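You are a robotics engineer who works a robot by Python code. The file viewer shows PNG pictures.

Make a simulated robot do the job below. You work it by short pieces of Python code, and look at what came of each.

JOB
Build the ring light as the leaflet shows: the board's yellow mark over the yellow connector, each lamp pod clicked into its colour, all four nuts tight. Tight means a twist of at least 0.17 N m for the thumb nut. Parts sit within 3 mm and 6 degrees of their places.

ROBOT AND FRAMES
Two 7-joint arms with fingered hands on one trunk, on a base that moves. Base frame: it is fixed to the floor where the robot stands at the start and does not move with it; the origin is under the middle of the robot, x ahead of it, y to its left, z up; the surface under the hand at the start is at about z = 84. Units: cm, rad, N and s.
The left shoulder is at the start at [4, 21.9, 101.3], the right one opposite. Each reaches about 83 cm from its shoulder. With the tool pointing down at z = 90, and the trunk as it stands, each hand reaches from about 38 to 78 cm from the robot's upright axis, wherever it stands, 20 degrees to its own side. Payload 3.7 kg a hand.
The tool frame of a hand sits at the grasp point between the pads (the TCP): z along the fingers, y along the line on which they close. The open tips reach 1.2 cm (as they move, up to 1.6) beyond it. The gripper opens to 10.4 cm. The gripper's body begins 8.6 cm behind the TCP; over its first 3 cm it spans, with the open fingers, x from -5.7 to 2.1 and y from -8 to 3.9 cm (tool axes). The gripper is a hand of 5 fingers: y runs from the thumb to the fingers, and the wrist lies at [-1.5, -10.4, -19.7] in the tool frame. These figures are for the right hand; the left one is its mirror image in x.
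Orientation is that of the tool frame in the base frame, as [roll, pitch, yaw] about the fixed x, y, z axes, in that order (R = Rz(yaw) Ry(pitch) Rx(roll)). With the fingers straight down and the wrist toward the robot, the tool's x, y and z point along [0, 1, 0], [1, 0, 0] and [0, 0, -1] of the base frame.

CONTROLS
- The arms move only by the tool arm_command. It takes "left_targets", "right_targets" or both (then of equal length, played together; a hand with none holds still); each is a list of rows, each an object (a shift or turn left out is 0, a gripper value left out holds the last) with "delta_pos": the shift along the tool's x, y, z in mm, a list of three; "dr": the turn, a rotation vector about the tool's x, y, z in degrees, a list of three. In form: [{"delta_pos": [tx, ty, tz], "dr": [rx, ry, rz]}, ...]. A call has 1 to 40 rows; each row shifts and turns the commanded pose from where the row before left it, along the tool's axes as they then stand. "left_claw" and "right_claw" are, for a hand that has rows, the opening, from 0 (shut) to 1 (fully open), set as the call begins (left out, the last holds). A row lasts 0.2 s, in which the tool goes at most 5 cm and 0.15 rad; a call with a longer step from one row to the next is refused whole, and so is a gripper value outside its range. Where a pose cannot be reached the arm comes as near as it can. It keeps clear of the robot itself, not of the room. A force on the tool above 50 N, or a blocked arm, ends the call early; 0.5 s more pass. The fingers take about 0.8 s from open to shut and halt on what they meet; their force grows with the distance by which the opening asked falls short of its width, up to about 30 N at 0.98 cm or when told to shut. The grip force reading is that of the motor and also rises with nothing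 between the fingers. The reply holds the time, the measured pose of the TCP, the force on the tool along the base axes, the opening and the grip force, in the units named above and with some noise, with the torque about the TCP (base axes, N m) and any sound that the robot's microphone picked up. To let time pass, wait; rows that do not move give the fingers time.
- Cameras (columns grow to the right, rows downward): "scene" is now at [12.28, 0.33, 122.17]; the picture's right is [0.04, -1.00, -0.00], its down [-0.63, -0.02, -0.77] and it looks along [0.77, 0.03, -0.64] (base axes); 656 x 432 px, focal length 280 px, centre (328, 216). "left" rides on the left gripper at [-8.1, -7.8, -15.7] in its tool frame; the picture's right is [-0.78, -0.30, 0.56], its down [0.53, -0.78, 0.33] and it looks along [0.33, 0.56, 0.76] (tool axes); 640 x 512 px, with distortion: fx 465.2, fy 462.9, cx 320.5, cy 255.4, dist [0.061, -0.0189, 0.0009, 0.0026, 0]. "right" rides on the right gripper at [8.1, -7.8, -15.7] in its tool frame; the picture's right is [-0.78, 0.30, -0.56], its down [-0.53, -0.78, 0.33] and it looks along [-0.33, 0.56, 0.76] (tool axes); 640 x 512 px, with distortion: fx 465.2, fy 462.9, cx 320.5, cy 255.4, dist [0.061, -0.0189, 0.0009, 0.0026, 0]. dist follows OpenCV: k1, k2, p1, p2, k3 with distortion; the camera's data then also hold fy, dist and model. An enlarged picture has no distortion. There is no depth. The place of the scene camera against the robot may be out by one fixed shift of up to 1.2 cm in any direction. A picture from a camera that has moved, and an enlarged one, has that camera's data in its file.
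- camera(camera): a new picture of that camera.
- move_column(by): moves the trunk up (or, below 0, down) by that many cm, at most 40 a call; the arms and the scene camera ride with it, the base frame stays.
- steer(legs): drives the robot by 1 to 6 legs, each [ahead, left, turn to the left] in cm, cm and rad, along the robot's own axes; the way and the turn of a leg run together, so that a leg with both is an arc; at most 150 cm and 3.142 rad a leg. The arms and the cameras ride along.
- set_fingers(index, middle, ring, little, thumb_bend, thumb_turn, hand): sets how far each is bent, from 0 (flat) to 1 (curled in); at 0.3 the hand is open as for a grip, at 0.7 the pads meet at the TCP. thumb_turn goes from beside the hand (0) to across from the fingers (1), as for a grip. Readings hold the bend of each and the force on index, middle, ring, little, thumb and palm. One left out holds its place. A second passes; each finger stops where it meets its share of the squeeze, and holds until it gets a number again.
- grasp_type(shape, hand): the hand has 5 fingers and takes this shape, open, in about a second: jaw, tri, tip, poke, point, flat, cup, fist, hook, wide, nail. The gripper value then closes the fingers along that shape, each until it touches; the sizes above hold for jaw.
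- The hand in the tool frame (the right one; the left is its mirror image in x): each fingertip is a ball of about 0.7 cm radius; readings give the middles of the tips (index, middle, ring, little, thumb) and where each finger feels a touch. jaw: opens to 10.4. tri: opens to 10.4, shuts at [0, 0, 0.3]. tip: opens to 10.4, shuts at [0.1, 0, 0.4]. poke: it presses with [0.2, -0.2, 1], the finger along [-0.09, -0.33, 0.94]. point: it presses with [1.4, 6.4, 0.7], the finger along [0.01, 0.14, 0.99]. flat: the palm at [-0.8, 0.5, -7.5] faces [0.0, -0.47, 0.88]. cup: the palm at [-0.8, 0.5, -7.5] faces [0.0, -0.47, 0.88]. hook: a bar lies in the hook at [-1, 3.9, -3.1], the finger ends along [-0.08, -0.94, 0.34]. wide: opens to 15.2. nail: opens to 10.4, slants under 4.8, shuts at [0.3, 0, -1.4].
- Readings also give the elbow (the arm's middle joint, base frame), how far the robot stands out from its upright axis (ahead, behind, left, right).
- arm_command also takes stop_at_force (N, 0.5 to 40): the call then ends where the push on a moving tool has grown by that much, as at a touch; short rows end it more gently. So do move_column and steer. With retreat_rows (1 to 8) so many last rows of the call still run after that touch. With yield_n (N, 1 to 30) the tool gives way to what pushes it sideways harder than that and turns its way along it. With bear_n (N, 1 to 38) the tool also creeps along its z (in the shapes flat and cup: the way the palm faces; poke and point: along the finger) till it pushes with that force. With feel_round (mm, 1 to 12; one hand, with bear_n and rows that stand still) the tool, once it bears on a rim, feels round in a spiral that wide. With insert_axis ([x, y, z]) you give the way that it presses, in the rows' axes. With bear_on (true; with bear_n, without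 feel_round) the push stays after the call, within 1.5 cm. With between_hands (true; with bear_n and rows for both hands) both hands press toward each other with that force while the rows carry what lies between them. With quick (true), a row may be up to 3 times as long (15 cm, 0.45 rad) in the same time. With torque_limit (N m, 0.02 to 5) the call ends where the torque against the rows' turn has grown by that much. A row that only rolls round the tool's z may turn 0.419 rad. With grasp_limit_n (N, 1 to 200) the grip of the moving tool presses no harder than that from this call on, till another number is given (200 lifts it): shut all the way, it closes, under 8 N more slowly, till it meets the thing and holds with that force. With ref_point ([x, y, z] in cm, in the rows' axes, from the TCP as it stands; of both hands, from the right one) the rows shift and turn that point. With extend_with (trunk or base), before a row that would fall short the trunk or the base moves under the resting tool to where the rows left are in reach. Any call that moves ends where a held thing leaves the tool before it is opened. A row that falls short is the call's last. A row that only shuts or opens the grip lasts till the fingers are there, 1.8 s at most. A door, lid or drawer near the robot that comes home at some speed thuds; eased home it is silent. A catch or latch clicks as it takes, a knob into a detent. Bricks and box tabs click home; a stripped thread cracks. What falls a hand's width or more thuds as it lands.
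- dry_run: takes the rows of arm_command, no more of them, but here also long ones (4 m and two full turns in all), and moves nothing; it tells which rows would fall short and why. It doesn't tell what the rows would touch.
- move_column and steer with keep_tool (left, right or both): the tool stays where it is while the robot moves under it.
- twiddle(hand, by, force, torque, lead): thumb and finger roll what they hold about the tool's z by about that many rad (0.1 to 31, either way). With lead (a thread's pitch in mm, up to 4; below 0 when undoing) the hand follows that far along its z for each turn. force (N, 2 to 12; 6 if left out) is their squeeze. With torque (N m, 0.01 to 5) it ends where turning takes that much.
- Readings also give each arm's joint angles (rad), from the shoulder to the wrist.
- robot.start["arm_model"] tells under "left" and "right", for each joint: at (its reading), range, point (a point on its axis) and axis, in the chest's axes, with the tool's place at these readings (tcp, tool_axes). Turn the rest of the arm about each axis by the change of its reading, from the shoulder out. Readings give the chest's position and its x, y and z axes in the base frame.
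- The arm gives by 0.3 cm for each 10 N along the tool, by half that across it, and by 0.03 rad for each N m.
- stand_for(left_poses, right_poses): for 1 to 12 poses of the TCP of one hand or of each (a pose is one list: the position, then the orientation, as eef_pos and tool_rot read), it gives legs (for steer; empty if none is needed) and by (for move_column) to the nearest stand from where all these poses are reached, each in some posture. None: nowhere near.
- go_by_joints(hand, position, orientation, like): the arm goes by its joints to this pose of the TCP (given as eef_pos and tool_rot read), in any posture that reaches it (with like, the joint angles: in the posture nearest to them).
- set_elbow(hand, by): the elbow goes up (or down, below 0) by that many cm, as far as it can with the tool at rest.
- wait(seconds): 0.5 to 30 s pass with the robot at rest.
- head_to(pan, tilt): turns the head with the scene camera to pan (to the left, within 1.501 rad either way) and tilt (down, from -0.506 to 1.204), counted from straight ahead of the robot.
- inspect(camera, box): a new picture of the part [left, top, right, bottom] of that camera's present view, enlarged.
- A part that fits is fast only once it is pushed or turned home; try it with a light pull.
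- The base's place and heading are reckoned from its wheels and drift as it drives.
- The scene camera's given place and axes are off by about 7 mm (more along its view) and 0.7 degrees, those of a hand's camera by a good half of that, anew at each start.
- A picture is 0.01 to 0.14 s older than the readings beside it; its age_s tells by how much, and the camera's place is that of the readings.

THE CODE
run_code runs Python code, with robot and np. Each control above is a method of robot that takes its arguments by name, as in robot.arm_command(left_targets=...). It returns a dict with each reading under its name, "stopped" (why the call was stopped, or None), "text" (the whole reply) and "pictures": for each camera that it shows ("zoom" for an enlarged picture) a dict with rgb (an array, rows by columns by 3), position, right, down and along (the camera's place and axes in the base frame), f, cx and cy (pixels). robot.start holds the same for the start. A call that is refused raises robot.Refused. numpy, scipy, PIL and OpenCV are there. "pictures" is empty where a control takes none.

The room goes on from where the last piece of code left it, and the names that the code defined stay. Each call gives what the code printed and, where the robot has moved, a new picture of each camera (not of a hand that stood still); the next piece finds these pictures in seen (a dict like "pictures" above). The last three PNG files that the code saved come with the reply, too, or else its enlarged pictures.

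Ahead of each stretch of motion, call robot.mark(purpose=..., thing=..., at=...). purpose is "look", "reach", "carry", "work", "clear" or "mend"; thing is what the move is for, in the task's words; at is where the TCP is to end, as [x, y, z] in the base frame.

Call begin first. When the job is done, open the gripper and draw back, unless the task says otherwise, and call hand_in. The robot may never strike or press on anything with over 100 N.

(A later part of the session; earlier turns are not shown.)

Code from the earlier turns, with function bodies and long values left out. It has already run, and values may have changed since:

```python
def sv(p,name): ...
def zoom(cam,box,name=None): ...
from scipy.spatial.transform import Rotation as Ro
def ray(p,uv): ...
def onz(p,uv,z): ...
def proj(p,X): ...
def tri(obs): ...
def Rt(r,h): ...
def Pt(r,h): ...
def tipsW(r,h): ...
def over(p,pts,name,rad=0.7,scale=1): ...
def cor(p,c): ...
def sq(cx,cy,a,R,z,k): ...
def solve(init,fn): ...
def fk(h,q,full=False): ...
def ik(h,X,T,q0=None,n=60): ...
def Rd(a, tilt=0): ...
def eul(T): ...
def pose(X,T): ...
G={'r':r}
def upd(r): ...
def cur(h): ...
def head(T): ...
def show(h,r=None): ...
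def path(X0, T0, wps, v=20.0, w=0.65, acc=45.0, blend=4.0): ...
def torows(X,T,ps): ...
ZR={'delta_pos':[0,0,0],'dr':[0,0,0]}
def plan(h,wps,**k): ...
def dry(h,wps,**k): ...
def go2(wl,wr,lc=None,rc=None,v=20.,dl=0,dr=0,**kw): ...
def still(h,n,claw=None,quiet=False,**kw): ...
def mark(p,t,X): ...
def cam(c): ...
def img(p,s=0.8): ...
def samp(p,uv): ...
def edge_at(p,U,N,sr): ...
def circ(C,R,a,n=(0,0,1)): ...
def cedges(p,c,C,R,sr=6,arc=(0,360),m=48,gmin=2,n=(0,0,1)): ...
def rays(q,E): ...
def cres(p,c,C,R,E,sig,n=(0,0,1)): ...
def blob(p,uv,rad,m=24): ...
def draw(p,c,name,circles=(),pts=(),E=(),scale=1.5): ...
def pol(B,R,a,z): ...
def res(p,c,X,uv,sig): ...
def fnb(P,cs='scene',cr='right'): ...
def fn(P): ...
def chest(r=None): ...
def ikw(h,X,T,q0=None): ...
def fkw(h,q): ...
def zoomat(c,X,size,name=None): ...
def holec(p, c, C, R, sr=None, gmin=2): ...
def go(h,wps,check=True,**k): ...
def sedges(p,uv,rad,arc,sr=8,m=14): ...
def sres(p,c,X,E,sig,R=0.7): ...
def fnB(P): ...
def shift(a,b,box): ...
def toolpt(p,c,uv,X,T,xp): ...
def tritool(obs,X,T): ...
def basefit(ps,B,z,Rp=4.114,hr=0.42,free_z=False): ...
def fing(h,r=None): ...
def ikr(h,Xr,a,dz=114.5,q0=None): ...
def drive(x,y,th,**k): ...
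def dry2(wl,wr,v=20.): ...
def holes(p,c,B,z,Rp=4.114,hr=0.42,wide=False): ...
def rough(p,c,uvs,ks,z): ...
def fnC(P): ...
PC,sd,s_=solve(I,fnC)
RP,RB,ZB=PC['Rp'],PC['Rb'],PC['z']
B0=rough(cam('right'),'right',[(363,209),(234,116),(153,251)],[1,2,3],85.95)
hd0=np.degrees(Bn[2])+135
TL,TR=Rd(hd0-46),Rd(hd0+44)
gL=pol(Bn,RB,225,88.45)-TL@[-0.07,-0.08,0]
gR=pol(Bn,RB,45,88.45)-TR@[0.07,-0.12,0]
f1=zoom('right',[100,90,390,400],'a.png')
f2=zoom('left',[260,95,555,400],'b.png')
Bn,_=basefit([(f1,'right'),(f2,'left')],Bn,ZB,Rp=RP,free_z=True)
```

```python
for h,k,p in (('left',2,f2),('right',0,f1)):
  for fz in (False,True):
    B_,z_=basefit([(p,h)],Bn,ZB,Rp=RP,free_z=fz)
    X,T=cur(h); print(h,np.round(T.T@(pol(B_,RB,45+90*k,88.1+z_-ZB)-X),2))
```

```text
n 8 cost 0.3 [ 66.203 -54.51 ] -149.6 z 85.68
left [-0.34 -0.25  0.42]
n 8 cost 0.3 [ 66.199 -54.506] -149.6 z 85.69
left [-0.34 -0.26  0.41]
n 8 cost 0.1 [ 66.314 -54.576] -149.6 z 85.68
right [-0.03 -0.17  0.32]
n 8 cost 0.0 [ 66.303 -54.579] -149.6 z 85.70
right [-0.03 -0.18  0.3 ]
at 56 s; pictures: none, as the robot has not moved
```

```python
r=upd(robot.arm_command(left_targets=[{'delta_pos':[-2.7,-1.7,0]}]+[ZR]*5,right_targets=[{'delta_pos':[-0.7,-0.8,0]}]+[ZR]*5,left_claw=0.0,right_claw=0.0,grasp_limit_n=7))
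for h in ('left','right'): show(h); fing(h)
```

```text
t 57.8 left [ 67.85 -48.49  88.5 ] hd -61.0 z-ax [ 0.002  0.003 -1.   ] F [0.4, -0.4, 0.4] M [0.02, 0.0, -0.01] gap 0.16 ff [5.2, 0.0, 0.0, 0.0, 5.0, 0.0] stop None
    ["left joints allow a turn about the tool's z of: [1.047, -2.094]", "right joints allow a turn about the tool's z of: [2.269, -0.698]"]
  tips [[-0.14, 0.61, 0.37], [0.91, -0.3, -4.99], [2.48, -0.72, -5.74], [3.6, -0.84, -6.45], [-0.04, -0.95, 0.27]] 
  touch [[0.13, 0.26, 0.41], None, None, None, [0.12, -0.34, 0.32]] bend [0.7, 0.95, 0.97, 0.98, 0.69, 1.0] gf 5.6
t 57.8 right [ 64.88 -60.62  88.39] hd 29.1 z-ax [-0.004  0.001 -1.   ] F [0.6, -1.5, 0.1] M [-0.02, 0.0, -0.02] gap 0.01 ff [6.8, 0.1, 0.1, 0.1, 6.4, 0.0] stop None
    ["left joints allow a turn about the tool's z of: [1.047, -2.094]", "right joints allow a turn about the tool's z of: [2.269, -0.698]"]
  tips [[0.13, 0.74, 0.56], [-0.92, -0.4, -5.29], [-2.55, -0.71, -5.99], [-3.61, -0.7, -6.59], [-0.03, -0.76, 0.28]] 
  touch [[0.19, 0.29, 0.41], None, None, None, [0.17, -0.34, 0.29]] bend [0.68, 0.97, 0.98, 1.0, 0.7, 1.0] gf 6.9
at 58 s; pictures: scene, right, left
```

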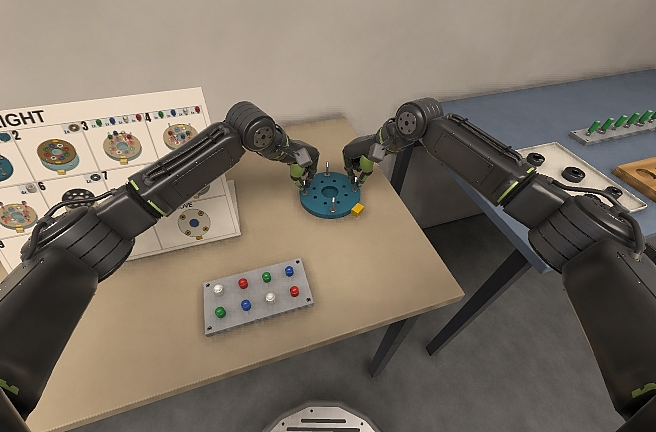

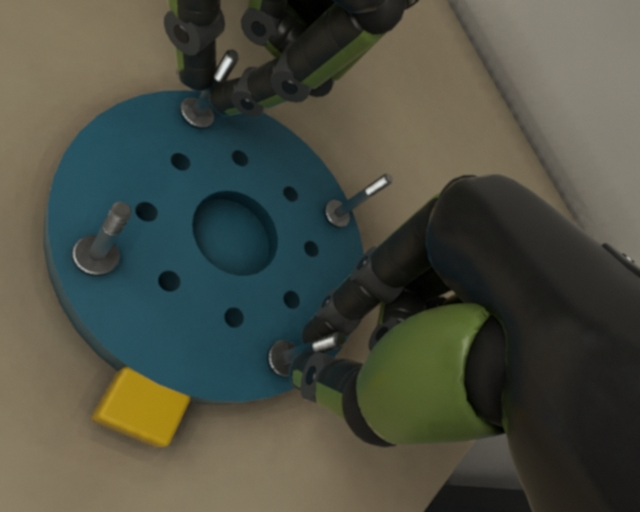

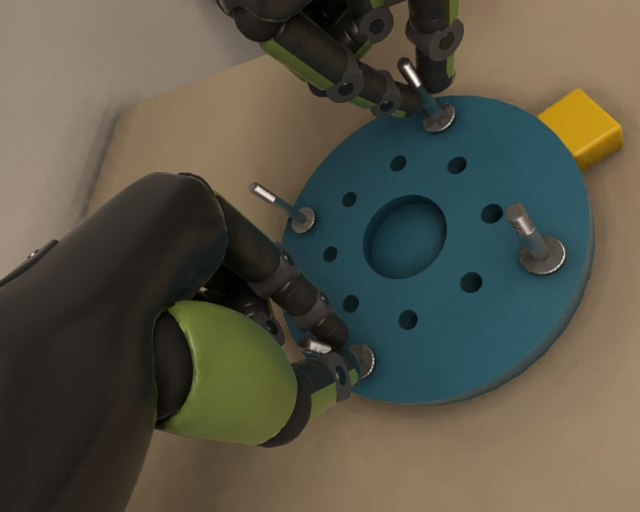

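```python
f1=zoom('right',[40,80,390,410]); f2=zoom('left',[260,85,600,410])
for h,k,p in (('left',2,f2),('right',0,f1)):
    B_,z_=basefit([(p,h)],Bn,ZB,Rp=RP,free_z=True)
    X,T=cur(h); print(h,np.round(T.T@(pol(B_,RB,45+90*k,88.1+z_-ZB)-X),2))
XL,TL=cur('left'); XR,TR=cur('right')
mark('carry','base',XR+[0,0,1.2])
r=upd(robot.arm_command(left_targets=[ZR]+[{'delta_pos':[0,0,-3]}]*4+[ZR]*3,right_targets=[ZR]+[{'delta_pos':[0,0,-3]}]*4+[ZR]*3,left_claw=0.0,right_claw=0.0,grasp_limit_n=10))
for h in ('left','right'): show(h); fing(h)
zoom('scene',[280,140,385,232],'a.png');
```

```text
n 8 cost 0.1 [ 66.317 -54.252] -149.6 z 85.58
left [ 0.15 -0.2   0.49]
n 8 cost 0.0 [ 66.299 -54.435] -149.6 z 85.71
right [ 0.22 -0.05  0.26]
t 59.8 left [ 67.82 -48.36  89.82] hd -60.8 z-ax [ 0.001  0.001 -1.   ] F [-2.0, 1.1, -0.9] M [-0.03, 0.02, 0.0] gap 0.12 ff [0.0, 0.0, 0.0, 0.1, 0.0, 0.1] stop None
    ["left joints allow a turn about the tool's z of: [1.047, -2.094]", "right joints allow a turn about the tool's z of: [2.269, -0.698]"]
  tips [[-0.42, 0.11, 0.31], [0.87, -0.22, -5.91], [2.46, -0.4, -6.48], [3.75, -0.63, -6.99], [-0.12, -0.55, 0.18]] 
  touch None bend [0.72, 1.0, 1.0, 1.0, 0.69, 1.0] gf 9.6
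t 59.8 right [ 64.88 -60.46  89.61] hd 29.1 z-ax [-0.004  0.001 -1.   ] F [-0.1, -1.3, 0.0] M [-0.01, 0.01, -0.02] gap 0.01 ff [0.1, 0.0, 0.1, 0.1, 0.0, 0.0] stop None
    ["left joints allow a turn about the tool's z of: [1.047, -2.094]", "right joints allow a turn about the tool's z of: [2.269, -0.698]"]
  tips [[0.22, 0.21, 0.3], [-0.74, -0.29, -5.77], [-2.54, -0.39, -6.47], [-3.66, -0.53, -7.0], [-0.16, -0.3, 0.16]] 
  touch None bend [0.71, 1.0, 1.0, 1.0, 0.7, 1.0] gf 10.7
at 60 s; pictures: scene, right, left, a.png
```

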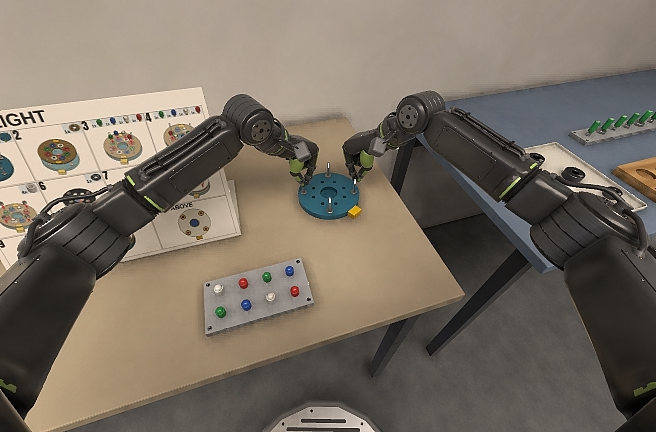

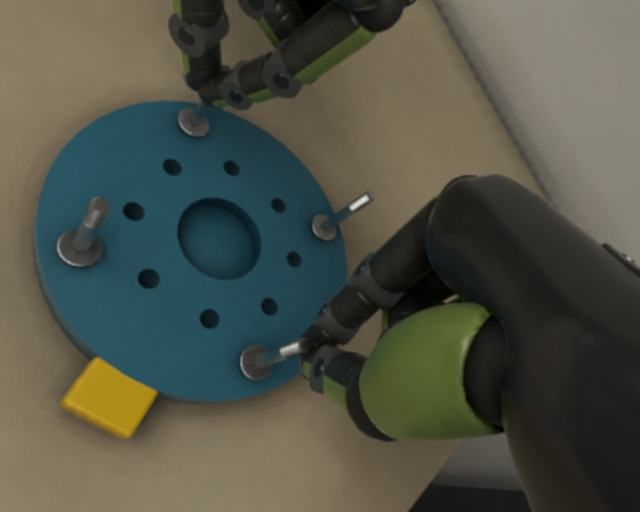

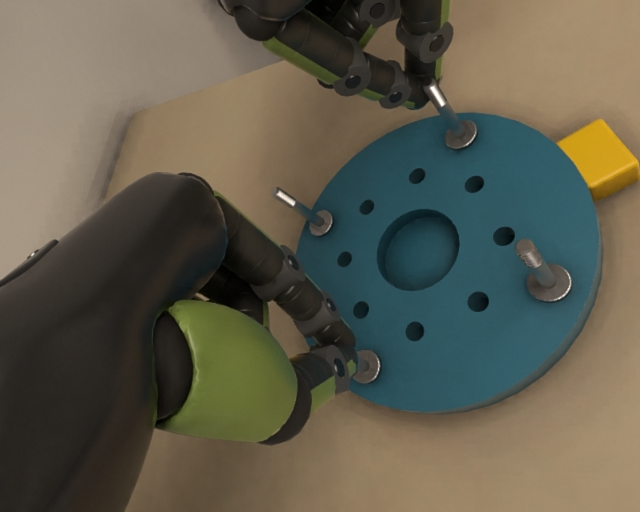

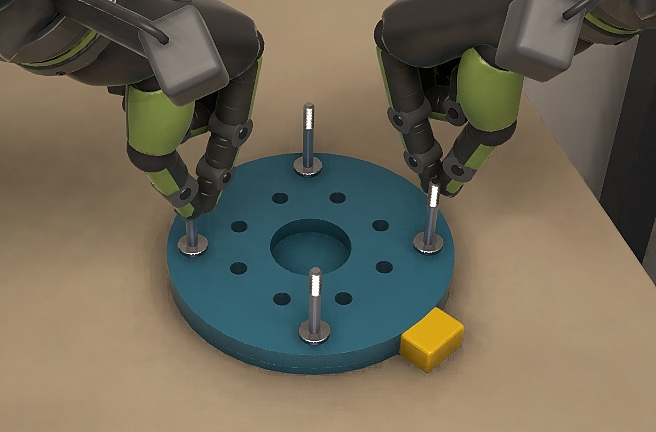

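```python
f1=zoom('right',[30,90,390,410]); f2=zoom('left',[270,100,610,420])
B0=rough(cam('right'),'right',[(324,226),(194,122),(80,247),(255,362)],[1,2,3,0],85.95)
Bn,_=basefit([(f1,'right'),(f2,'left')],B0,ZB,Rp=RP,free_z=True)
psi=np.degrees(G['r']['robot x, y, heading'][2])
def trace(h,ps,q=None,pr=3):
    q=G['r'][h+'_joint angles'] if q is None else q; worst=9
    for i,(X,T) in enumerate(ps):
        q,e,m,pts=ikw(h,X,T,q); worst=min(worst,m)
        if i%pr==0 or i==len(ps)-1 or e>0.1: print(i,np.round(X,1),np.round(q,2),'e %.2f m %.2f'%(e,m),'elb',np.round(pts[3]),'wr',np.round(pts[5]))
    return q
lat=Rd(psi)[:,0]
for tilt in (-40,-55):
  for h,s in (('left',1),('right',-1)):
    T=Rd(psi+90*s,tilt); tip=np.r_[Bn[:2],85.1]+s*9.3*lat; X=tip-T@[1.1*s,5.9,0.4]
    X0,T0=cur(h); ps=path(X0,T0,[(X0+[0,0,6]+s*2*lat,T0),(X+[0,0,8]+s*5*lat,Rd(psi+25*s,tilt/2)),(X+[0,0,4],T),(X,T)])
    print(h,tilt,len(ps)); trace(h,ps,pr=6)
```

```text
n 16 cost 53.2 [ 66.125 -54.038] -154.6 z 85.56
left -40 23
0 [ 67.9 -48.1  90.7] [ 1.22  0.43 -1.12  1.38  1.08 -1.15  0.17] e 0.00 m 0.83 elb [ 53. -12. 105.] wr [ 64. -38. 110.]
6 [ 69.7 -45.8  96.5] [ 1.54  0.41 -1.42  1.29  1.22 -1.32  0.77] e 0.00 m 0.69 elb [ 54. -13. 114.] wr [ 65. -40. 118.]
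12 [ 70.4 -46.2  96.3] [ 1.65  0.21 -1.59  0.94  1.4  -1.53  1.33] e 0.00 m 0.47 elb [ 53. -19. 117.] wr [ 68. -45. 118.]
18 [ 69.5 -48.6  94. ] [ 1.59  0.18 -1.55  0.83  1.54 -1.58  2.  ] e 0.00 m 0.43 elb [ 53. -21. 115.] wr [ 70. -45. 116.]
22 [ 69.  -49.8  89.2] [ 1.48  0.17 -1.49  0.82  1.5  -1.52  2.22] e 0.00 m 0.48 elb [ 53. -21. 112.] wr [ 69. -45. 111.]
right -40 25
0 [ 64.8 -60.7  90.4] [ 1.26  0.42 -1.14  1.19  1.34 -1.1  -0.24] e 0.00 m 0.82 elb [ 28. -74. 106.] wr [ 56. -67. 110.]
6 [ 63.8 -62.9  96.2] [ 1.48  0.44 -1.32  1.24  1.27 -1.26  0.45] e 0.00 m 0.75 elb [ 29. -75. 112.] wr [ 56. -65. 117.]
12 [ 63.7 -63.1  96.5] [ 1.64  0.28 -1.56  1.03  1.34 -1.49  1.14] e 0.00 m 0.52 elb [ 32. -71. 117.] wr [ 60. -62. 119.]
18 [ 64.5 -61.   94.8] [ 1.62  0.21 -1.57  0.86  1.51 -1.57  1.77] e 0.00 m 0.43 elb [ 33. -69. 116.] wr [ 62. -63. 117.]
24 [ 65.3 -59.1  89.2] [ 1.48  0.2  -1.5   0.85  1.51 -1.52  2.22] e 0.00 m 0.49 elb [ 33. -69. 112.] wr [ 62. -63. 111.]
left -55 24
0 [ 67.9 -48.1  90.6] [ 1.21  0.43 -1.12  1.38  1.08 -1.15  0.17] e 0.00 m 0.83 elb [ 53. -12. 105.] wr [ 64. -38. 110.]
6 [ 69.8 -45.4  96.9] [ 1.56  0.4  -1.41  1.23  1.29 -1.33  0.67] e 0.00 m 0.68 elb [ 54. -13. 114.] wr [ 66. -40. 118.]
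12 [ 70.8 -45.   97.3] [ 1.65  0.19 -1.54  0.77  1.49 -1.58  1.11] e 0.00 m 0.43 elb [ 53. -20. 117.] wr [ 71. -43. 120.]
18 [ 70.1 -47.2  95.3] [ 1.56  0.26 -1.45  0.8   1.64 -1.55  1.78] e 0.00 m 0.45 elb [ 54. -18. 114.] wr [ 73. -40. 116.]
23 [ 69.5 -48.7  90.2] [ 1.4   0.32 -1.35  0.92  1.61 -1.43  2.13] e 0.00 m 0.58 elb [ 53. -16. 110.] wr [ 72. -39. 110.]
right -55 25
0 [ 64.8 -60.7  90.5] [ 1.26  0.42 -1.14  1.19  1.34 -1.1  -0.23] e 0.00 m 0.82 elb [ 28. -74. 106.] wr [ 56. -67. 110.]
6 [ 63.6 -63.4  96.6] [ 1.51  0.42 -1.33  1.17  1.34 -1.29  0.4 ] e 0.00 m 0.71 elb [ 29. -74. 113.] wr [ 57. -66. 118.]
12 [ 63.3 -64.   97.4] [ 1.65  0.23 -1.54  0.84  1.45 -1.55  0.99] e 0.00 m 0.46 elb [ 33. -69. 117.] wr [ 62. -65. 120.]
18 [ 64.  -62.1  95.8] [ 1.58  0.27 -1.47  0.78  1.62 -1.57  1.62] e 0.00 m 0.43 elb [ 32. -70. 115.] wr [ 62. -69. 117.]
24 [ 64.8 -60.2  90.2] [ 1.4   0.35 -1.35  0.93  1.61 -1.43  2.12] e 0.00 m 0.58 elb [ 30. -72. 110.] wr [ 60. -69. 110.]
at 60 s; pictures: 137_zoom.png, 138_zoom.png
```

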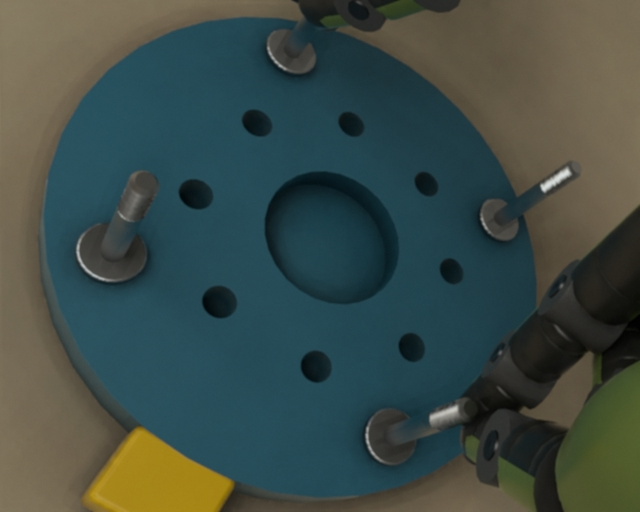

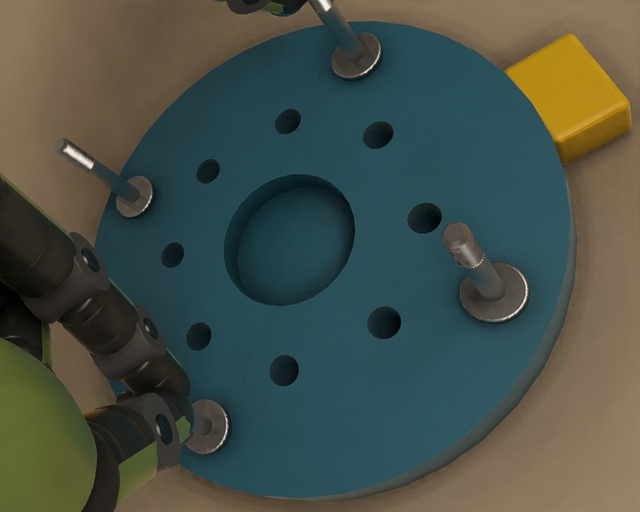

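```python
XL,TL=cur('left'); XR,TR=cur('right')
mark('mend','base',XR+[0,0,6]-3*lat)
r=go2([(XL+[0,0,3],TL,10,1.5),(XL+[0,0,6]+1.5*lat,Rd(psi-35))],[(XR+[0,0,3],TR,10,1.5),(XR+[0,0,6]-4*lat,Rd(psi+30))],lc=0.15,rc=0.15)
for h in ('left','right'):
    r=upd(robot.set_fingers(hand=h,index=0.3,middle=0.3,ring=0.3,little=0.3,thumb_turn=0.0,thumb_bend=0.2)); fing(h)
```

```text
t 61.7 left [ 68.39 -47.21  95.77] hd -57.1 z-ax [ 0.    -0.004 -1.   ] F [0.0, 0.0, 0.2] M [-0.01, -0.01, -0.01] gap 1.51 ff [0.1, 0.1, 0.0, 0.0, 0.0, 0.1] stop None
    ["left joints allow a turn about the tool's z of: [1.222, -2.269]", "right joints allow a turn about the tool's z of: [2.094, -1.222]"]
t 61.7 right [ 63.3  -64.25  95.38] hd 8.4 z-ax [ 0.006 -0.    -1.   ] F [0.0, -0.3, -0.4] M [0.05, 0.01, 0.03] gap 1.44 ff [0.1, 0.0, 0.1, 0.1, 0.0, 0.0] stop None
    ["left joints allow a turn about the tool's z of: [1.222, -2.269]", "right joints allow a turn about the tool's z of: [2.094, -1.222]"]
  tips [[-0.5, 3.64, 0.67], [1.03, 0.02, -3.46], [2.77, -0.65, -4.53], [3.8, -0.72, -5.3], [-1.27, -5.9, 0.2]] 
  touch None bend [0.46, 0.85, 0.89, 0.9, 0.34, 0.9] gf 0.1
  tips [[0.52, 3.77, 0.58], [-0.97, -0.02, -3.42], [-2.67, -0.58, -4.38], [-3.69, -0.67, -5.11], [1.31, -5.82, 0.14]] 
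  touch None bend [0.45, 0.85, 0.88, 0.89, 0.34, 0.9] gf 0.0
at 64 s; pictures: scene, right, left
```

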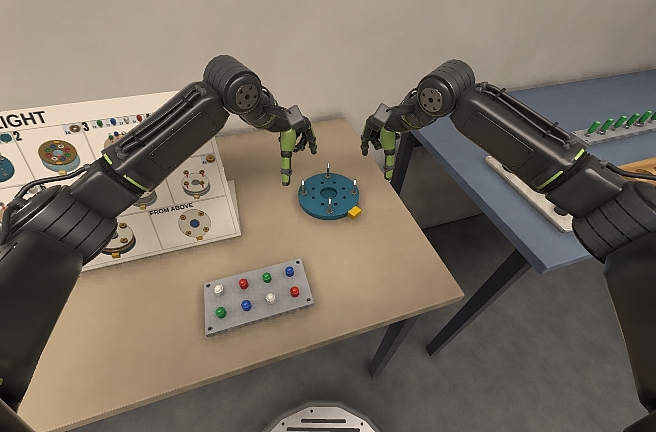

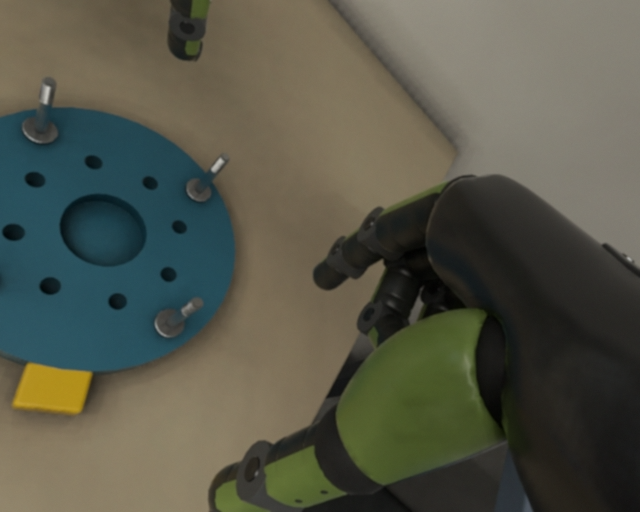

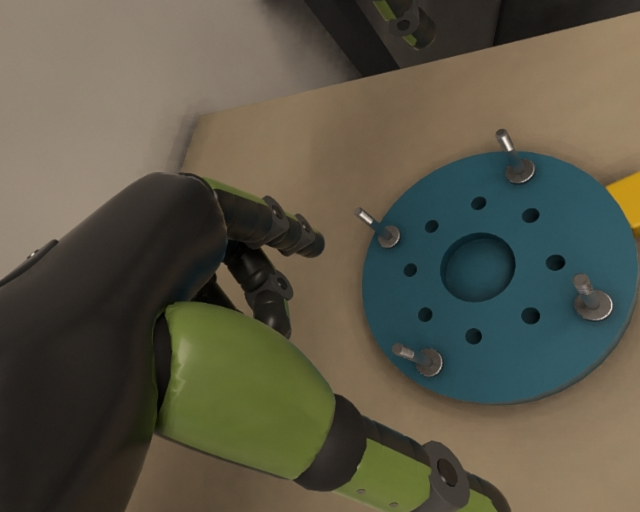

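```python
r=robot.camera(camera='scene'); print([k for k in r][:12]); upd(r)
for h in ('left','right'): fing(h)
```

```text
['stopped', 'text', 'taken', 'pictures']
  tips [[-0.57, 5.38, 0.38], [0.96, 1.22, -2.12], [2.79, 0.25, -2.99], [3.78, -0.13, -4.0], [-3.33, -6.8, -0.59]] 
  touch None bend [0.34, 0.76, 0.8, 0.82, 0.27, 0.76] gf 0.1
  tips [[0.52, 3.77, 0.58], [-0.97, -0.02, -3.42], [-2.67, -0.58, -4.38], [-3.69, -0.67, -5.11], [1.31, -5.82, 0.14]] 
  touch None bend [0.45, 0.85, 0.88, 0.89, 0.34, 0.9] gf 0.0
at 64 s; pictures: none, as the robot has not moved
```

```python
CO={'left':np.array([-8.1,-7.8,-15.7]),'right':np.array([8.1,-7.8,-15.7])}
tilt=-44
def rimpose(h,out,up):
    s=1 if h=='left' else -1
    T=Rd(psi+90*s,tilt); tip=np.r_[Bn[:2],85.1+up]+s*(8.3+out)*lat; return tip-T@[1.1*s,5.9,0.4],T
XL,TL=rimpose('left',2.0,4.5); XR,TR=rimpose('right',2.0,4.5)
wl=[(XL+[0,0,3]+4*lat-2*Rd(psi)[:,1],Rd(psi+30,-25)),(XL,TL)]
wr=[(XR+[0,0,3]-12*lat,Rd(psi-25,-25)),(XR+[0,0,1]-7*lat,Rd(psi-80,-40)),(XR,TR)]
pl=path(*cur('left'),wl); pr_=path(*cur('right'),wr); n=max(len(pl),len(pr_)); pl+=[pl[-1]]*(n-len(pl)); pr_+=[pr_[-1]]*(n-len(pr_))
for (X,T),(Y,U) in list(zip(pl,pr_))[::2]:
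    a,b=X+T@CO['left'],Y+U@CO['right']; print(np.round(a),np.round(b),'%.1f'%np.linalg.norm(a-b),'Ltips',np.round(X+T@[1,6,0]),np.round(X+T@[4.3,5.7,-2]))
dry2(wl,wr);
```

```text
[ 57. -45. 112.] [ 55. -57. 111.] 12.4 Ltips [ 73. -52.  96.] [ 75. -49.  98.]
[ 59. -47. 113.] [ 57. -58. 112.] 10.7 Ltips [ 74. -50.  96.] [ 76. -48.  97.]
[ 61. -50. 114.] [ 60. -59. 113.] 9.9 Ltips [ 74. -48.  95.] [ 76. -45.  97.]
[ 64. -51. 114.] [ 63. -61. 114.] 10.3 Ltips [ 75. -46.  95.] [ 76. -43.  97.]
[ 67. -53. 114.] [ 66. -64. 114.] 11.3 Ltips [ 75. -44.  94.] [ 75. -41.  96.]
[ 71. -53. 114.] [ 68. -66. 114.] 13.8 Ltips [ 74. -43.  94.] [ 74. -40.  96.]
[ 74. -52. 114.] [ 69. -69. 114.] 17.6 Ltips [ 74. -43.  93.] [ 73. -39.  95.]
[ 76. -50. 113.] [ 69. -71. 113.] 21.3 Ltips [ 73. -43.  92.] [ 71. -40.  94.]
[ 78. -49. 112.] [ 69. -72. 112.] 25.1 Ltips [ 71. -43.  91.] [ 69. -41.  92.]
[ 79. -47. 111.] [ 70. -69. 111.] 23.6 Ltips [ 70. -44.  90.] [ 68. -42.  92.]
20 every row is in reach
left fingertips at the last pose, as now bent (base frame): [[71.4, -45.2, 89.9], [69.4, -45.9, 94.6], [67.8, -45.2, 95.9], [67.0, -44.4, 96.9], [70.9, -53.8, 99.2]]
right fingertips at the last pose, as now bent (base frame): [[64.3, -62.8, 91.0], [62.9, -62.2, 96.5], [61.2, -61.8, 97.7], [60.1, -61.8, 98.2], [67.6, -56.9, 98.0]]
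at 64 s; pictures: scene
```

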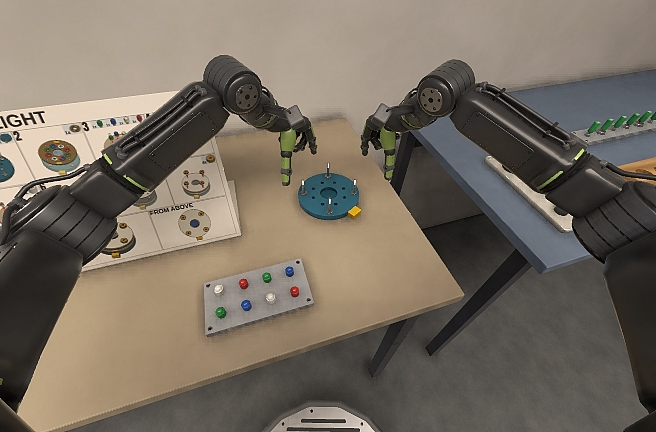

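```python
mark('mend','base',XR)
r=go2(wl,wr)
for h in ('left','right'): fing(h); print(np.round(tipsW(r,h),2))
zoom('scene',[265,120,400,235],'a.png');
```

```text
t 69.4 left [ 69.61 -48.51  94.01] hd 67.8 z-ax [-0.264 -0.646 -0.717] F [-0.3, -0.1, 0.4] M [-0.04, -0.04, 0.0] gap 13.24 ff [0.1, 0.0, 0.1, 0.0, 0.0, 0.0] stop None
    ["left joints allow a turn about the tool's z of: [3.142, -0.349]", "right joints allow a turn about the tool's z of: [0.349, -3.142]"]
t 69.4 right [ 64.77 -60.45  94.2 ] hd -112.4 z-ax [ 0.258  0.639 -0.724] F [0.9, 0.2, 0.4] M [-0.02, -0.02, 0.0] gap 13.14 ff [0.1, 0.1, 0.0, 0.0, 0.0, 0.0] stop None
    ["left joints allow a turn about the tool's z of: [3.142, -0.349]", "right joints allow a turn about the tool's z of: [0.349, -3.142]"]
  tips [[-0.6, 5.68, 0.35], [1.08, 5.31, 0.21], [2.71, 3.99, -0.3], [3.94, 2.41, -1.8], [-8.94, -5.57, -4.21]] 
  touch None bend [0.31, 0.35, 0.46, 0.61, 0.26, 0.36] gf 0.0
[[ 71.61 -45.19  89.8 ]
 [ 69.99 -44.71  90.16]
 [ 68.26 -44.64  91.44]
 [ 67.09 -44.26  93.62]
 [ 77.49 -52.87 100.91]]
  tips [[0.61, 5.82, 0.35], [-1.1, 4.44, -0.13], [-2.7, 3.25, -0.7], [-3.78, 2.03, -2.17], [8.59, -5.81, -3.87]] 
  touch None bend [0.3, 0.42, 0.53, 0.67, 0.22, 0.38] gf 0.2
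[[ 63.82 -64.35  89.93]
 [ 62.49 -63.09  91.24]
 [ 61.19 -62.05  92.48]
 [ 60.15 -61.77  94.39]
 [ 73.33 -62.28 100.97]]
at 69 s; pictures: scene, right, left, a.png
```

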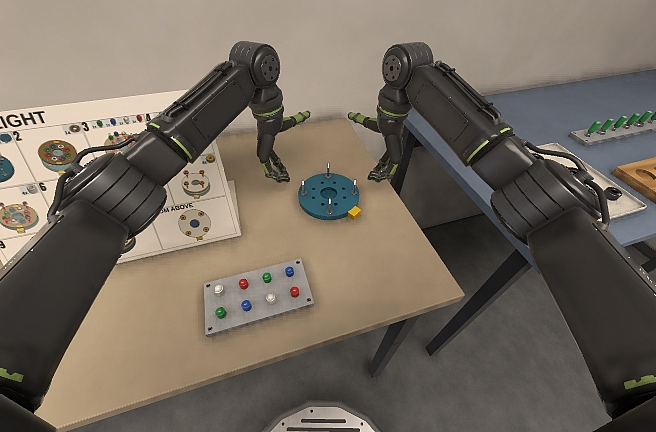

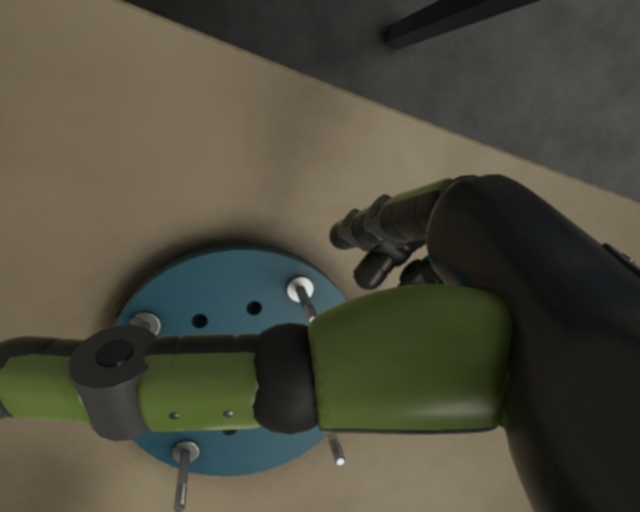

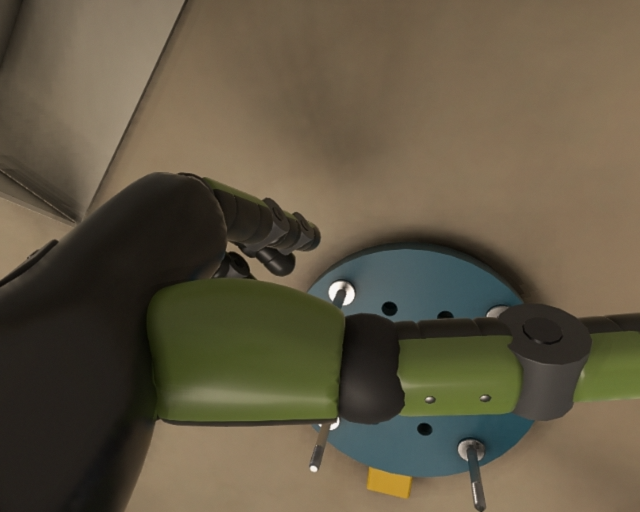

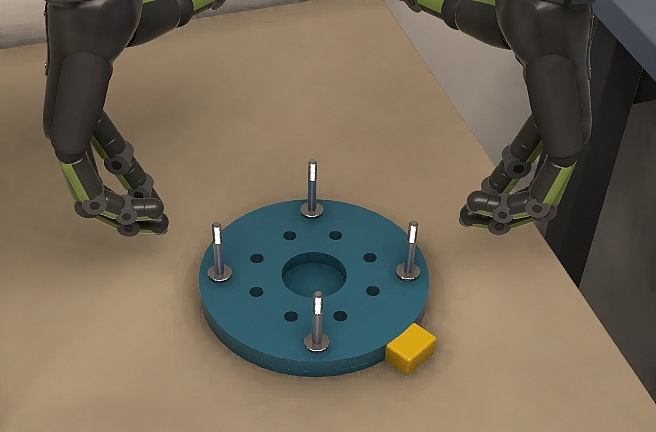

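```python
XL,TL=rimpose('left',1.0,0.25); XR,TR=rimpose('right',1.0,0.25)
XL1,_=rimpose('left',1.6,1.5); XR1,_=rimpose('right',1.6,1.5)
mark('mend','base',XR)
r=go2([(XL1,TL,3,0.5),(XL,TL,2)],[(XR1,TR,3,0.5),(XR,TR,2)],stop_at_force=3,grasp_limit_n=200)
for h in ('left','right'): fing(h); tw=tipsW(r,h); print(np.round(tw[:,2],2),np.round(np.linalg.norm(tw[:,:2]-Bn[:2],axis=1),2),np.round((tw-np.r_[Bn[:2],0])@Rd(psi)[:,1],2))
zoom('scene',[275,160,385,235],'a.png');
```

```text
t 72.1 left [ 69.14 -49.37  89.7 ] hd 68.0 z-ax [-0.261 -0.644 -0.719] F [0.4, -0.5, -0.2] M [0.0, 0.01, 0.01] gap 14.89 ff [0.0, 0.0, 0.0, 0.0, 0.0, 0.0] stop None
    ["left joints allow a turn about the tool's z of: [1.92, -0.349]", "right joints allow a turn about the tool's z of: [0.349, -1.745]"]
t 72.1 right [ 65.07 -59.34  89.44] hd -112.0 z-ax [ 0.266  0.644 -0.717] F [0.4, -0.4, -0.9] M [0.01, 0.0, -0.01] gap 14.89 ff [0.1, 0.1, 0.0, 0.1, 0.0, 0.0] stop None
    ["left joints allow a turn about the tool's z of: [1.92, -0.349]", "right joints allow a turn about the tool's z of: [0.349, -1.745]"]
  tips [[-0.6, 5.68, 0.35], [1.05, 5.8, 0.4], [2.66, 6.08, 0.07], [4.43, 5.65, -1.88], [-10.84, -3.63, -8.4]] 
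  touch None bend [0.31, 0.3, 0.3, 0.29, 0.22, 0.05] gf 0.1
[85.5  85.38 85.42 87.12 98.26] [ 9.44  9.35  9.91 11.34 14.72] [ 1.64 -0.01 -1.62 -3.39 11.88]
  tips [[0.62, 5.92, 0.27], [-1.08, 5.89, 0.45], [-2.73, 5.96, -0.05], [-4.4, 5.68, -1.88], [10.78, -3.62, -8.35]] 
  touch None bend [0.3, 0.3, 0.3, 0.29, 0.23, 0.03] gf 0.0
[85.12 85.01 85.31 86.81 97.99] [ 9.51  9.22  9.76 11.21 14.54] [ 1.64 -0.06 -1.71 -3.39 11.75]
at 72 s; pictures: scene, right, left, a.png
```

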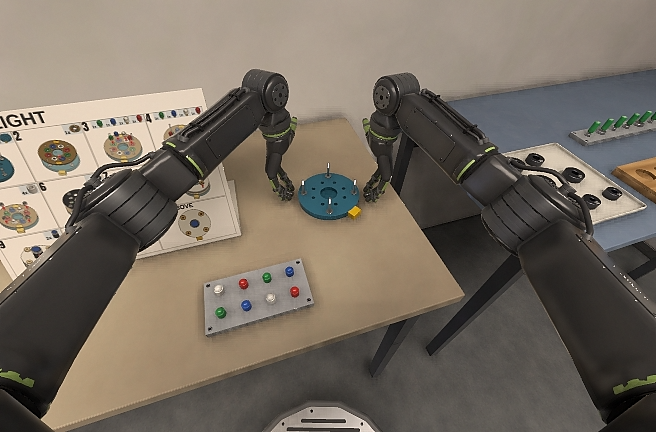

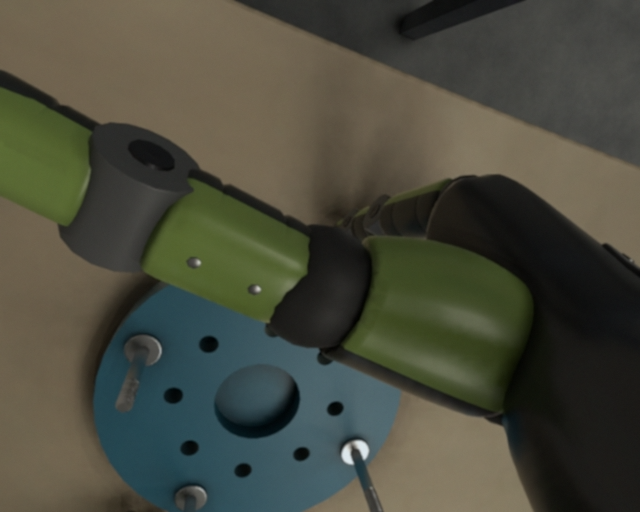

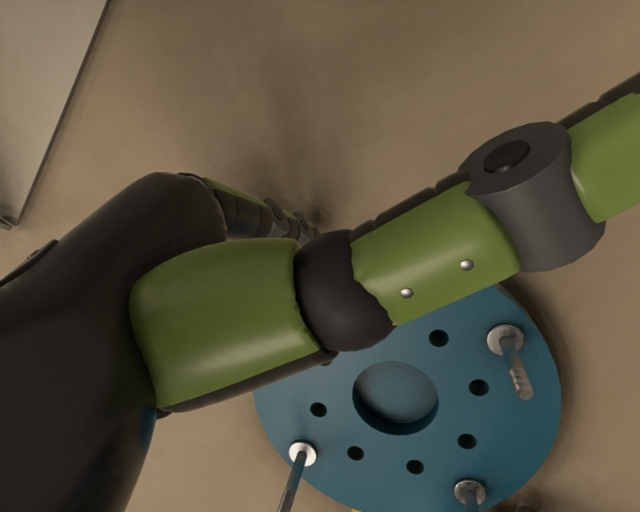

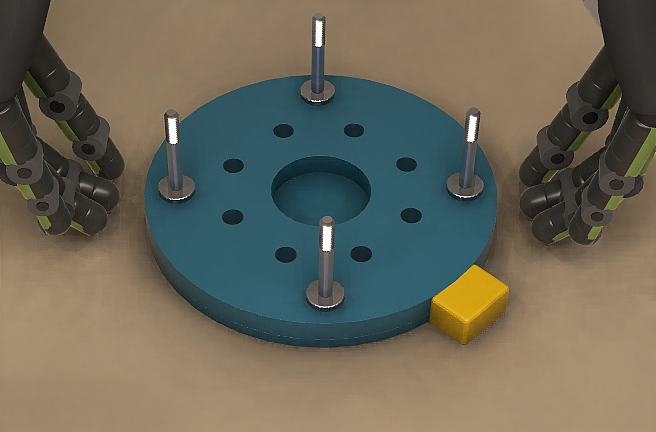

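```python
XL,TL=cur('left'); XR,TR=cur('right')
r=go2([(XL-[0,0,0.38]-0.2*lat,TL,2,0.1),(XL-[0,0,0.38]-0.95*lat,TL,2)],[(XR-[0,0,0.03]+0.85*lat,TR,2)],stop_at_force=4)
for h in ('left','right'): fing(h); tw=tipsW(r,h); print(np.round(tw[:,2],2),np.round(np.linalg.norm(tw[:,:2]-Bn[:2],axis=1),2))
XR,TR=cur('right'); ref=TR.T@(np.r_[Bn[:2],85.0]-XR)
r=upd(robot.arm_command(left_targets=[ZR]*6,right_targets=[ZR]*6,bear_n=20,between_hands=True,ref_point=[float(a) for a in ref]))
for h in ('left','right'): show(h); fing(h); tw=tipsW(r,h); print(np.round(tw[:,2],2),np.round(np.linalg.norm(tw[:,:2]-Bn[:2],axis=1),2))
zoom('scene',[275,160,385,235],'a.png');
```

```text
t 73.3 left [ 68.8  -50.13  89.28] hd 68.1 z-ax [-0.26  -0.645 -0.719] F [0.1, -0.2, 0.9] M [0.03, 0.0, -0.01] gap 14.89 ff [0.0, 0.0, 0.1, 0.0, 0.0, 0.0] stop None
    ["left joints allow a turn about the tool's z of: [1.745, -0.349]", "right joints allow a turn about the tool's z of: [0.349, -1.745]"]
t 73.3 right [ 65.62 -58.62  89.59] hd -112.0 z-ax [ 0.266  0.644 -0.717] F [0.2, 0.1, 0.3] M [0.01, 0.01, 0.01] gap 14.89 ff [0.0, 0.0, 0.0, 0.1, 0.0, 0.0] stop None
    ["left joints allow a turn about the tool's z of: [1.745, -0.349]", "right joints allow a turn about the tool's z of: [0.349, -1.745]"]
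  tips [[-0.6, 5.68, 0.35], [1.05, 5.8, 0.4], [2.66, 6.08, 0.07], [4.43, 5.65, -1.88], [-10.84, -3.63, -8.4]] 
  touch None bend [0.31, 0.3, 0.3, 0.3, 0.22, 0.05] gf 0.0
[85.08 84.96 85.   86.7  97.84] [ 8.62  8.52  9.09 10.56 14.23]
  tips [[0.62, 5.92, 0.27], [-1.08, 5.89, 0.45], [-2.73, 5.96, -0.05], [-4.36, 5.54, -1.86], [10.78, -3.62, -8.35]] 
  touch None bend [0.3, 0.3, 0.3, 0.3, 0.23, 0.03] gf 0.1
[85.27 85.16 85.46 87.04 98.14] [ 8.7   8.34  8.86 10.18 14.25]
t 75.0 left [ 68.6  -51.18  89.21] hd 68.8 z-ax [-0.25  -0.619 -0.745] F [4.5, 17.4, -1.9] M [0.68, -0.17, -0.15] gap 14.95 ff [4.3, 10.5, 3.0, 0.0, 0.1, 0.0] stop None
    ["left joints allow a turn about the tool's z of: [1.92, -0.175]", "right joints allow a turn about the tool's z of: [0.349, -1.745]"]
  tips [[-0.55, 6.09, 0.21], [1.1, 6.29, 0.21], [2.77, 5.95, 0.18], [4.43, 5.65, -1.88], [-10.84, -3.63, -8.4]] 
  touch [[-0.49, 5.71, 0.5], [1.14, 6.04, 0.56], [2.6, 5.6, 0.41], None, None] bend [0.3, 0.28, 0.3, 0.3, 0.22, 0.05] gf 8.8
[84.99 84.86 85.12 86.87 97.81] [ 8.16  8.11  8.03  9.58 13.77]
t 75.0 right [ 65.86 -57.79  89.45] hd -112.9 z-ax [ 0.26   0.616 -0.743] F [-8.8, -17.3, 1.2] M [-0.75, 0.38, 0.08] gap 14.9 ff [7.3, 12.5, 0.0, 0.1, 0.0, 0.1] stop None
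    ["left joints allow a turn about the tool's z of: [1.92, -0.175]", "right joints allow a turn about the tool's z of: [0.349, -1.745]"]
  tips [[0.62, 5.92, 0.27], [-1.1, 6.08, 0.19], [-2.73, 5.96, -0.05], [-4.36, 5.54, -1.86], [10.78, -3.62, -8.35]] 
  touch [[0.51, 5.48, 0.65], [-1.14, 5.83, 0.6], None, None, None] bend [0.3, 0.29, 0.3, 0.31, 0.22, 0.03] gf 9.7
[85.29 85.24 85.5  87.13 98.08] [ 7.99  7.95  8.17  9.46 13.62]
at 75 s; pictures: scene, right, left, a.png
```

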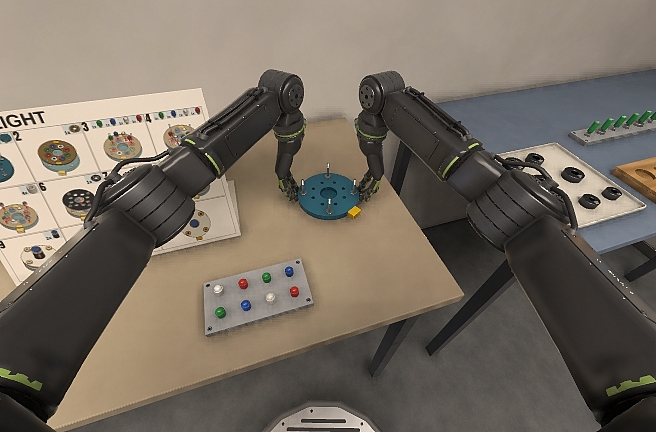

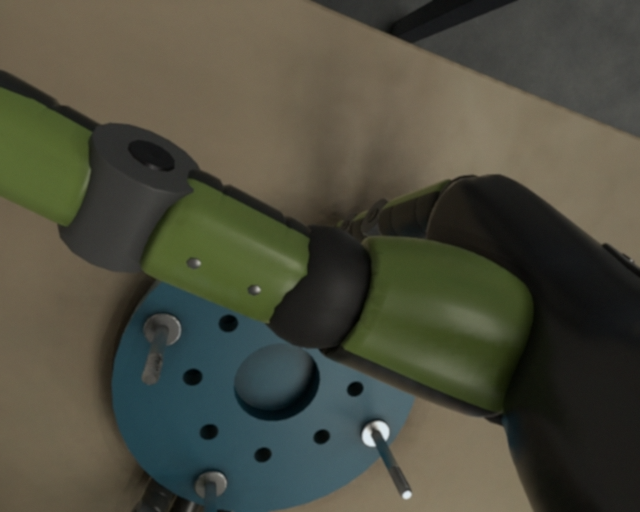

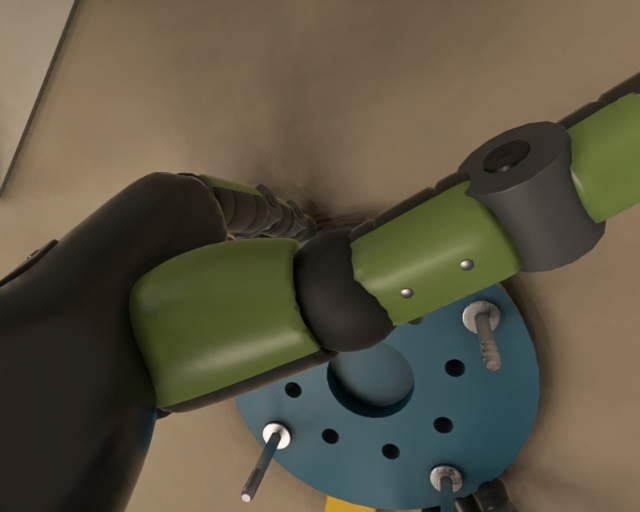

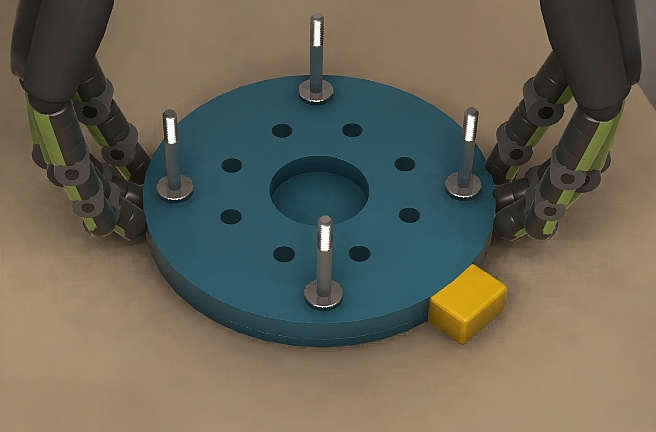

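```python
TLc,TRc=Rd(psi+90,tilt),Rd(psi-90,tilt)
def carry2(ds,n=26,**kw):
    XR,TR=cur('right'); c=(tipsW(G['r'],'left')[1]+tipsW(G['r'],'right')[1])/2; ref=TR.T@(c-XR)
    ps=np.degrees(G['r']['robot x, y, heading'][2]); A,B=Rd(ps+90,tilt),Rd(ps-90,tilt)
    rl=[{'delta_pos':[float(a) for a in A.T@np.array(d,float)*10]} for d in ds]; rr=[{'delta_pos':[float(a) for a in B.T@np.array(d,float)*10]} for d in ds]
    r=upd(robot.arm_command(left_targets=rl,right_targets=rr,bear_n=n,between_hands=True,ref_point=[float(a) for a in ref],**kw))
    for h in ('left','right'): show(h); print('  tipz',np.round(tipsW(r,h)[:3,2],2),r[h+'_touch'])
    return r
mark('carry','base',cur('right')[0]+[0,0,1.5])
r=carry2([[0,0,0]]*2+[[0,0,0.2],[0,0,0.4],[0,0,0.5],[0,0,0.4]]+[[0,0,0]]*4)
g1=zoom('scene',[275,155,385,230],'a.png')
```

```text
t 77.5 left [ 68.47 -51.56  90.48] hd 68.8 z-ax [-0.245 -0.61  -0.754] F [7.4, 23.3, -4.3] M [0.81, -0.37, -0.25] gap 15.12 ff [6.5, 9.0, 9.4, 0.1, 0.0, 0.0] stop None
    ["left joints allow a turn about the tool's z of: [1.92, -0.175]", "right joints allow a turn about the tool's z of: [0.175, -1.92]"]
  tipz [86.35 85.92 86.46] [[-0.62, 6.06, 0.47], [0.95, 6.31, 0.5], [2.67, 5.95, 0.29], None, None]
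t 77.5 right [ 66.26 -57.34  90.79] hd -112.8 z-ax [ 0.257  0.608 -0.751] F [-6.2, -23.6, -2.3] M [-0.87, 0.4, 0.22] gap 14.96 ff [11.7, 10.7, 8.0, 0.0, 0.0, 0.0] stop None
    ["left joints allow a turn about the tool's z of: [1.92, -0.175]", "right joints allow a turn about the tool's z of: [0.175, -1.92]"]
  tipz [86.55 86.15 86.77] [[0.74, 6.05, 0.32], [-0.82, 6.37, 0.46], [-2.28, 6.26, 0.5], None, None]
at 77 s; pictures: scene, right, left, a.png
```

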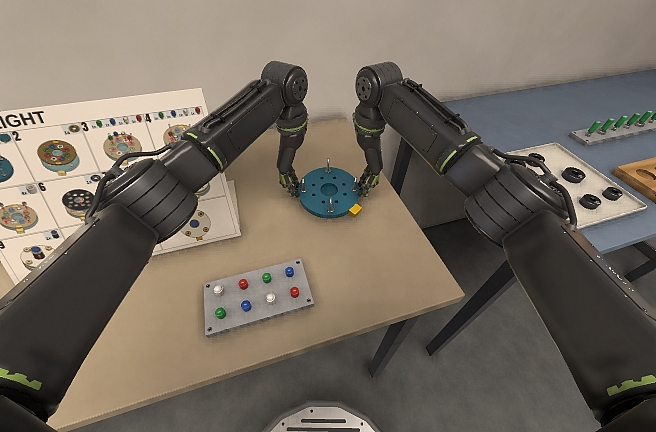

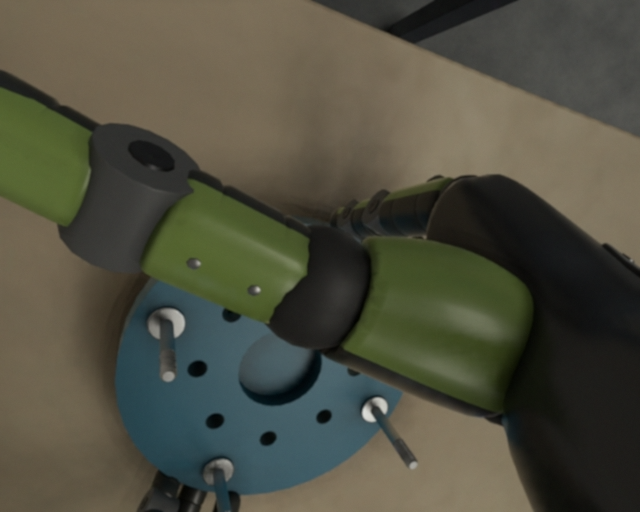

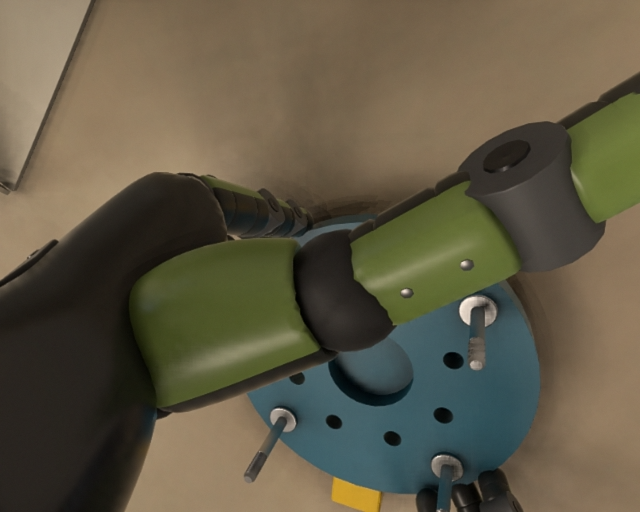

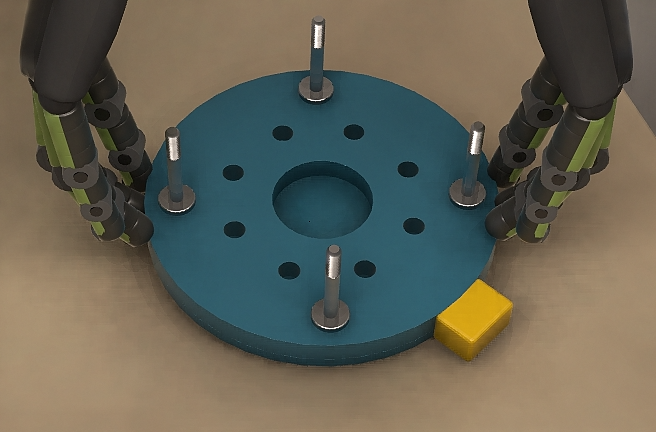

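```python
def pose6(p,c,hl,tp):
    def f(P):
        Rm=Ro.from_rotvec([P['w'][0],P['w'][1],0]).as_matrix(); B=[0,0,P['a']]
        return [res(p,c,P['X']+Rm@pol(B,RP,22.5+45*k,0),u,.03) for k,u in hl]+[res(p,c,P['X']+Rm@pol(B,RB,45+90*k,4.37),u,.05) for k,u in tp]
    P,sd,s=solve(dict(X=[Bn[0],Bn[1],87],w=[0,0],a=Bn[2]),f); n=Ro.from_rotvec([P['w'][0],P['w'][1],0]).as_matrix()[:,2]
    print(np.round(P['X'],2),np.round(sd['X'],2),'normal fwd,left (deg)',np.round(np.degrees([n@Rd(psi)[:,1],n@lat]),1),'cost %.1f'%s.cost); return P
hl=[(k,blob(g1,u,10)) for k,u in enumerate([(413,226),(408,169),(353,132),(282,133),(233,172),(234,229),(289,270),(364,269)])]
P6=pose6(g1,'scene',hl,[(0,(477,125)),(1,(318,20)),(2,(172,131)),(3,(334,250))])
for h in ('left','right'): print(np.round((Pt(G['r'],h)+np.array(G['r'][h+'_touch'][:3])@Rt(G['r'],h).T-P6['X'])@np.stack([Rd(psi)[:,1],lat,[0,0,1]],1),2))
```

```text
[ 66.32 -54.07  86.59] [0.12 0.05 0.12] normal fwd,left (deg) [-6.2 -0.8] cost 2.7
[[ 1.6   7.4  -0.45]
 [ 0.03  7.55 -0.62]
 [-1.69  7.4  -0.22]]
[[ 1.86 -7.4  -0.03]
 [ 0.3  -7.52 -0.35]
 [-1.16 -7.39 -0.31]]
at 77 s; pictures: none, as the robot has not moved
```

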